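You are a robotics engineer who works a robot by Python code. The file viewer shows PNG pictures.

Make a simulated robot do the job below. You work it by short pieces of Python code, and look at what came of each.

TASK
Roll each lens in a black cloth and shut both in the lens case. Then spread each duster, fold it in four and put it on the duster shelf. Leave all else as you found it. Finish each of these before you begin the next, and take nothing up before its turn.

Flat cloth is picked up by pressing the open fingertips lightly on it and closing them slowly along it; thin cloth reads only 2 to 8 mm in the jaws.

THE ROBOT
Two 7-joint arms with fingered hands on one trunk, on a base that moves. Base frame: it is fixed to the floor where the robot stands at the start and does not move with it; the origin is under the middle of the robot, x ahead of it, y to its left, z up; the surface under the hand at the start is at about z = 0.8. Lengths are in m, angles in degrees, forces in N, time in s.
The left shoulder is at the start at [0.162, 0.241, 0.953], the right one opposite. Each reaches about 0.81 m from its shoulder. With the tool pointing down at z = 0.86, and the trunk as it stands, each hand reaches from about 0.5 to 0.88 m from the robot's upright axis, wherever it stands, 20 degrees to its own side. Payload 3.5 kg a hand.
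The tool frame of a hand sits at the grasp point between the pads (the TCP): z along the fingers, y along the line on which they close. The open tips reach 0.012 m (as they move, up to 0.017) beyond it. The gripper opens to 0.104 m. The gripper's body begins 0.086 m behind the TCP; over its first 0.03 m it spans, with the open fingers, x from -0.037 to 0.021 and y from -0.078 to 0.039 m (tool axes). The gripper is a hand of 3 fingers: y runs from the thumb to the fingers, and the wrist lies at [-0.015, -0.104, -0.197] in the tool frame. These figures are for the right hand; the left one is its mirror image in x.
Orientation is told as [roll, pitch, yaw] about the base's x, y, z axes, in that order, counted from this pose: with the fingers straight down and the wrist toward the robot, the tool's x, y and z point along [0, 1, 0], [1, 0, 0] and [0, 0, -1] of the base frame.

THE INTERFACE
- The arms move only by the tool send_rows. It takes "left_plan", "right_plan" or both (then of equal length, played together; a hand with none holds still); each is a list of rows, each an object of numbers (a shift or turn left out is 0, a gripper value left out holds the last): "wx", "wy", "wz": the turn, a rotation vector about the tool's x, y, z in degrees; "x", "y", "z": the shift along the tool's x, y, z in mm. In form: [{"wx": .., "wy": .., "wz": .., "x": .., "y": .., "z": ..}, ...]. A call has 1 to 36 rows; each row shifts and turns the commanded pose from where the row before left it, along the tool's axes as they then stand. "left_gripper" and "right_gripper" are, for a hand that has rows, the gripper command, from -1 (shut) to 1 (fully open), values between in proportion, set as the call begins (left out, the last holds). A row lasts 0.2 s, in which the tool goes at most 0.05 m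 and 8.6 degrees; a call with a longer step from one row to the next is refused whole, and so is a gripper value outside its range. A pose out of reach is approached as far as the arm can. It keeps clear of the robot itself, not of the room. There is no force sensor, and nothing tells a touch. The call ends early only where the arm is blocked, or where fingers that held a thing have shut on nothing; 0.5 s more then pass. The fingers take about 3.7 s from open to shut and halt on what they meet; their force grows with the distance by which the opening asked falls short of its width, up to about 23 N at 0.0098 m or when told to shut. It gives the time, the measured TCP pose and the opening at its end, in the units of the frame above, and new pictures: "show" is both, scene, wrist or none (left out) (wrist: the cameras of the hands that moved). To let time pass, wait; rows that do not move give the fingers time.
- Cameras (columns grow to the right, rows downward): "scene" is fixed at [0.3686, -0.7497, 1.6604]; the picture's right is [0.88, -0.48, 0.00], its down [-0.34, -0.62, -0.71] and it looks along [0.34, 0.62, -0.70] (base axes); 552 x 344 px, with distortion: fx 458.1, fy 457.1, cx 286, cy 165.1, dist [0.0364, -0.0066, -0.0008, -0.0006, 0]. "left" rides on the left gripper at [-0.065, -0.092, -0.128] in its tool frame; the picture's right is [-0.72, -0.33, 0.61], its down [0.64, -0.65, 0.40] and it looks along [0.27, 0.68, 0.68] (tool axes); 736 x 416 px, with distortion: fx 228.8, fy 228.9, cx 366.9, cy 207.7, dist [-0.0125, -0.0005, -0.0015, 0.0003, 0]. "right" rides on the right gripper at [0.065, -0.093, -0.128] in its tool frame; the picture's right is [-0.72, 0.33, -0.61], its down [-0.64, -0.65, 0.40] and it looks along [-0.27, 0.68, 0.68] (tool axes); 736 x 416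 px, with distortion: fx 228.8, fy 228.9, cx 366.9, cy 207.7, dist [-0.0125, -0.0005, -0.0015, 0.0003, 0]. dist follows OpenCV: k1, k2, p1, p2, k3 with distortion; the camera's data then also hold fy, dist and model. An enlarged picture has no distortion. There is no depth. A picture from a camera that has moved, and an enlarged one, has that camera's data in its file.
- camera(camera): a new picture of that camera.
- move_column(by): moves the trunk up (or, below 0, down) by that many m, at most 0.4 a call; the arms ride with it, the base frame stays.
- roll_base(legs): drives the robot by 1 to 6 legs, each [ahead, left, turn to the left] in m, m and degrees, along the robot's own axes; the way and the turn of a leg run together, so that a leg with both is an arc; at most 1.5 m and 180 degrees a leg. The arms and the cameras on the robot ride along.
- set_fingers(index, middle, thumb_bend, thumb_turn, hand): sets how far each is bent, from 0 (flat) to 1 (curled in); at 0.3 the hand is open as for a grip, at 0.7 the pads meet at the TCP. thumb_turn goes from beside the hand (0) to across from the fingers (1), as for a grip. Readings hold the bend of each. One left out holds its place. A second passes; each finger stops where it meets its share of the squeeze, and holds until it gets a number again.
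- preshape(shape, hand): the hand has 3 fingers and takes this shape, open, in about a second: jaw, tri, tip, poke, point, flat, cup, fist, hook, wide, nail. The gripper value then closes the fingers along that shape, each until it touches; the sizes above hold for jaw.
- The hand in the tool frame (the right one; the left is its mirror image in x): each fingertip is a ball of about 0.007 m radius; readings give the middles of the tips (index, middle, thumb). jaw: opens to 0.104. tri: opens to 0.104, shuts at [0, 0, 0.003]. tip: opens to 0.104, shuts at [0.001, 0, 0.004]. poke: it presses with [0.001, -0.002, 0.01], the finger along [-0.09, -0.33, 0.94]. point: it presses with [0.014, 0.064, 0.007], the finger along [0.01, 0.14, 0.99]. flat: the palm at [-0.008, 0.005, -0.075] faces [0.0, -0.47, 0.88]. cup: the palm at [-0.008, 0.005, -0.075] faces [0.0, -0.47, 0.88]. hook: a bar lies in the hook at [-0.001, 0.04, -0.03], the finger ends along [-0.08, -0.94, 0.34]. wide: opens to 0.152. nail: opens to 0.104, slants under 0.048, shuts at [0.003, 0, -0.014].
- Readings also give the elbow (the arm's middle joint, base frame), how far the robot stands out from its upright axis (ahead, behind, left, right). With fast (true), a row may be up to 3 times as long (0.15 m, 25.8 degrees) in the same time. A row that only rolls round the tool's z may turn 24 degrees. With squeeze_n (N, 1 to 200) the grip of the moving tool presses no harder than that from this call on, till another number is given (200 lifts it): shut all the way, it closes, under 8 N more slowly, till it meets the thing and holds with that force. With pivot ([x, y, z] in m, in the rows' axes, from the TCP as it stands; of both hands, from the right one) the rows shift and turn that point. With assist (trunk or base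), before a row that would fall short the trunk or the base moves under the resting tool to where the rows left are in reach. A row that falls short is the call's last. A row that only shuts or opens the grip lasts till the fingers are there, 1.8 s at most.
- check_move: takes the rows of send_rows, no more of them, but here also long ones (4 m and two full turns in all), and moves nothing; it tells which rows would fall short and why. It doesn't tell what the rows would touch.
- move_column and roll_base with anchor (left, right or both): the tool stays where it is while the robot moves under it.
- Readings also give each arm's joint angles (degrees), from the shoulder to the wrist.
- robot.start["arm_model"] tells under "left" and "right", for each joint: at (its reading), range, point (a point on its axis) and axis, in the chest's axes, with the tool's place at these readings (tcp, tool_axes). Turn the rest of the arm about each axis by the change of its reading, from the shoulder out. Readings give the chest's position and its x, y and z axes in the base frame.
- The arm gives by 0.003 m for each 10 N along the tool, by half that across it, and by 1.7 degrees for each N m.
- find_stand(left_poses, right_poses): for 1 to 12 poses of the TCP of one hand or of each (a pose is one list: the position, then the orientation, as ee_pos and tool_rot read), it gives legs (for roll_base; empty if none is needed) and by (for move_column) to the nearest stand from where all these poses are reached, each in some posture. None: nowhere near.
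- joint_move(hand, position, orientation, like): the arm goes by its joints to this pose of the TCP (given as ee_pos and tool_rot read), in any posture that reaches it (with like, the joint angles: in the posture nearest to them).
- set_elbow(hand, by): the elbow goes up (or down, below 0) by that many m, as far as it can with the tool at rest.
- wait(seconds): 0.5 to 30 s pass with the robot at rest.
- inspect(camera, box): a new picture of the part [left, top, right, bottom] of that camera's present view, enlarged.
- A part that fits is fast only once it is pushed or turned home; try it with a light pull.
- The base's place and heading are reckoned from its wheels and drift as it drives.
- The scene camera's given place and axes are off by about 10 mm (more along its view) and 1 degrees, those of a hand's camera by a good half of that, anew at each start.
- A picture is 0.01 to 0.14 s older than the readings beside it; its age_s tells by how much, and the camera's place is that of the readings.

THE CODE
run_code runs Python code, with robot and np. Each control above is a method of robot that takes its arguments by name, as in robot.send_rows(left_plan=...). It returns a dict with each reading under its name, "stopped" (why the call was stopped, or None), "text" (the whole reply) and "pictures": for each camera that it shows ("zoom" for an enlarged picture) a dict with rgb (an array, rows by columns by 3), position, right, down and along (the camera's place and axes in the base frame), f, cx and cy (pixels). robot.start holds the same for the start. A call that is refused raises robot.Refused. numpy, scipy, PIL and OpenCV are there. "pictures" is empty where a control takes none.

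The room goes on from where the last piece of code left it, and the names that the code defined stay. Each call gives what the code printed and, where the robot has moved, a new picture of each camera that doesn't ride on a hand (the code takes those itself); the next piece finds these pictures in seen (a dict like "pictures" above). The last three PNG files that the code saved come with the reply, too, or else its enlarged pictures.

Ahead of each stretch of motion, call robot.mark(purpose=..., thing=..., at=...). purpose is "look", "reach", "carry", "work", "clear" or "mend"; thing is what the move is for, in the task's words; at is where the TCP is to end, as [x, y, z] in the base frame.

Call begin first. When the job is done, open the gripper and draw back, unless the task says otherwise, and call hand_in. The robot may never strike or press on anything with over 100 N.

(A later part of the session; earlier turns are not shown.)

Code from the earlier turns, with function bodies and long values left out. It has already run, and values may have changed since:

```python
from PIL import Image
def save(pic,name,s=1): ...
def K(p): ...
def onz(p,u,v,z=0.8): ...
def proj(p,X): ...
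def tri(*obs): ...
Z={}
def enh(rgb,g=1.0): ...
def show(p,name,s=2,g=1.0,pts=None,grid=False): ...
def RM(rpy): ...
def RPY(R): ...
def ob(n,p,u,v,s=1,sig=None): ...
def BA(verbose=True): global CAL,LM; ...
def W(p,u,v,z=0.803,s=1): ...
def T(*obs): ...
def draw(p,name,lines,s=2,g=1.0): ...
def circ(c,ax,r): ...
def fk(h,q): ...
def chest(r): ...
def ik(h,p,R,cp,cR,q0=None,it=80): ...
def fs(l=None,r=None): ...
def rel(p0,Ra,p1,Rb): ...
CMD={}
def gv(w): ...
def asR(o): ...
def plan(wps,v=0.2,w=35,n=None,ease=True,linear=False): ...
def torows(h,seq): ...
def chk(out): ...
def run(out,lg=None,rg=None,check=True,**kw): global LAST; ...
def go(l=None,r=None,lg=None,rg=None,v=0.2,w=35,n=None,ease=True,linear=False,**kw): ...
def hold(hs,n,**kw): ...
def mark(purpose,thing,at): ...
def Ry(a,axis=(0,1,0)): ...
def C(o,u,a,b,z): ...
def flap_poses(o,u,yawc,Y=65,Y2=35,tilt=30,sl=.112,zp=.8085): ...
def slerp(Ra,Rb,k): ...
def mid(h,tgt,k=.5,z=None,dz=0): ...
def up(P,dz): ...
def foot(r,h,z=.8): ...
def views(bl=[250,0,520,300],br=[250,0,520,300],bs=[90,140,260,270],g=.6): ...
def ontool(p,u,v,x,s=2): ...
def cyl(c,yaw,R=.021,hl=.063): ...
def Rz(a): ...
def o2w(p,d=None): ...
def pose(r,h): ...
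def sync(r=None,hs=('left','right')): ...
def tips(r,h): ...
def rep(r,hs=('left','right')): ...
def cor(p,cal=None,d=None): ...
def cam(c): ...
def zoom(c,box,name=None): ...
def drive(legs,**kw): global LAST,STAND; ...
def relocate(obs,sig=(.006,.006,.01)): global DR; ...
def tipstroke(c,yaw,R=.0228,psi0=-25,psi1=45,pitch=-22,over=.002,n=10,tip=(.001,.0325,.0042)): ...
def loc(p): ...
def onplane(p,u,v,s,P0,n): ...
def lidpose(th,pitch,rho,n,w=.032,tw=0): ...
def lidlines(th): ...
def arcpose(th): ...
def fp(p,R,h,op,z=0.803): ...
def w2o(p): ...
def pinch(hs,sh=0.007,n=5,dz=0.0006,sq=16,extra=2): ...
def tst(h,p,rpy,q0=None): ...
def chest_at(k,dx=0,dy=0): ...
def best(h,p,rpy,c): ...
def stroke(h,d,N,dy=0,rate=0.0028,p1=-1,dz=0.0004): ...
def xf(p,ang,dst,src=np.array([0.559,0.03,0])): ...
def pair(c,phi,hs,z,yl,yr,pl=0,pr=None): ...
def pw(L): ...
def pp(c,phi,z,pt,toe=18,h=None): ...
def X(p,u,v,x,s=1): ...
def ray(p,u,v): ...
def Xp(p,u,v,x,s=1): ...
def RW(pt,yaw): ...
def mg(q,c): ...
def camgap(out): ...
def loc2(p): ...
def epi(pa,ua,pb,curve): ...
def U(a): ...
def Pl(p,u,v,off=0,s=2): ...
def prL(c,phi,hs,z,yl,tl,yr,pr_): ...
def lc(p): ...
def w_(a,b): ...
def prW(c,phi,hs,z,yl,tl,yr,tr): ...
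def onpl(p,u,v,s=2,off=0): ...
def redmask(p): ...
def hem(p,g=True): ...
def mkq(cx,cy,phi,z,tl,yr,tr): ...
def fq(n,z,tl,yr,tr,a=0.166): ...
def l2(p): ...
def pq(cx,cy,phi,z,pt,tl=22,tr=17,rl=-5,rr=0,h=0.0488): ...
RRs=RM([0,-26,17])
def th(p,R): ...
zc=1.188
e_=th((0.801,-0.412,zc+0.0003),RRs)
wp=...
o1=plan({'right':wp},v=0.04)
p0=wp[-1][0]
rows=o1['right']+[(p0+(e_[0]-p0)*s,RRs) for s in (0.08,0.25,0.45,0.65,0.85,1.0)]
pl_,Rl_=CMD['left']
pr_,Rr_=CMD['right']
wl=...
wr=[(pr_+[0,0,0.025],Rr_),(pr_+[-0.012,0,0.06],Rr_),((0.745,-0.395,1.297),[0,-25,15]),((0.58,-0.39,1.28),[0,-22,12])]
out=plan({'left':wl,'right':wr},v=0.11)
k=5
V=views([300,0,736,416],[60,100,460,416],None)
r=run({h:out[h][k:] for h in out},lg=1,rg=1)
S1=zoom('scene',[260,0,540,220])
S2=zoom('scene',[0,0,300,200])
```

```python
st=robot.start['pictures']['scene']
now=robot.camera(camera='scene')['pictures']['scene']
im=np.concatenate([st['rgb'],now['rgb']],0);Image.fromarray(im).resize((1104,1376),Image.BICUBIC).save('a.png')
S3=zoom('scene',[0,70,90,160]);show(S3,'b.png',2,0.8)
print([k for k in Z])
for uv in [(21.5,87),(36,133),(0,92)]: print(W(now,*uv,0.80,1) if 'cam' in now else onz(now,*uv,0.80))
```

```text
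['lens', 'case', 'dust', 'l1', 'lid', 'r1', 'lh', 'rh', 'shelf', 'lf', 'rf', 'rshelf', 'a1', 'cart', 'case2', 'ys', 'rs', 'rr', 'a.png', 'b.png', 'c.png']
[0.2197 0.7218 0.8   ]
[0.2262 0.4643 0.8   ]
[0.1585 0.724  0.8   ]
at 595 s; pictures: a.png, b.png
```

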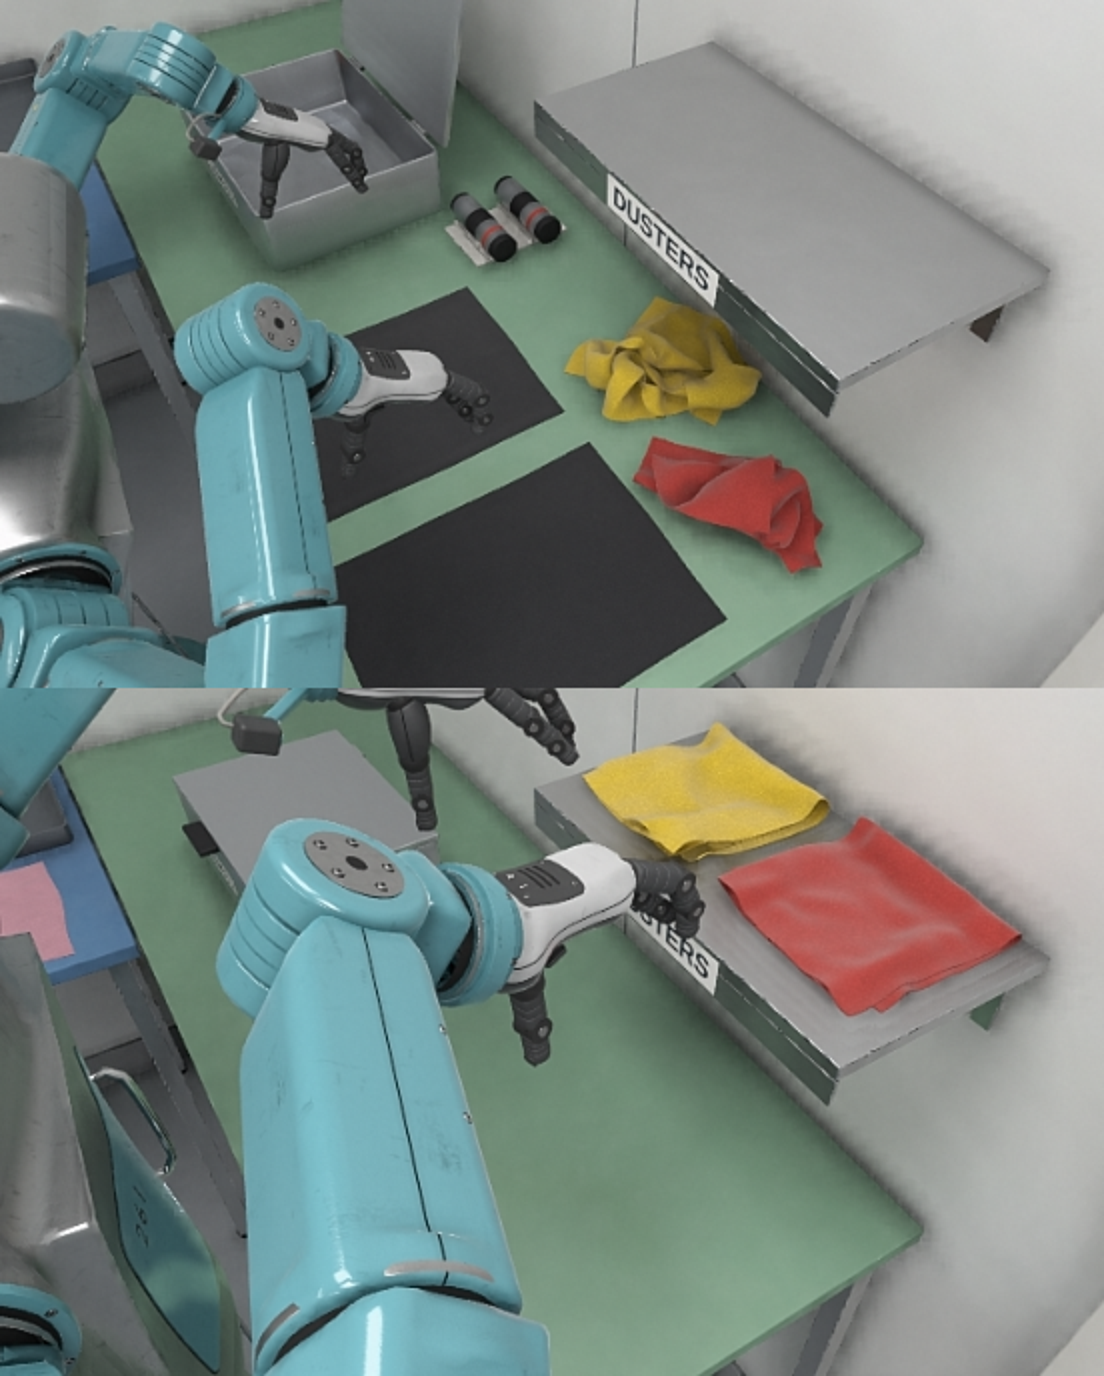

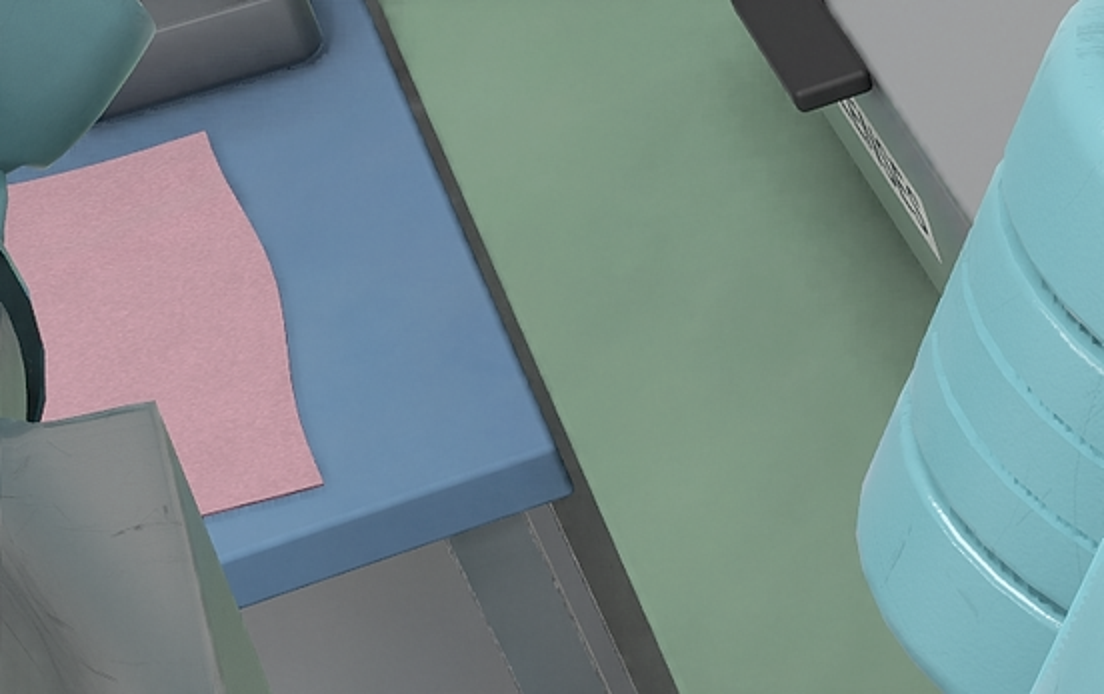

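Request:
hand_in()

```text
Handed in.
```

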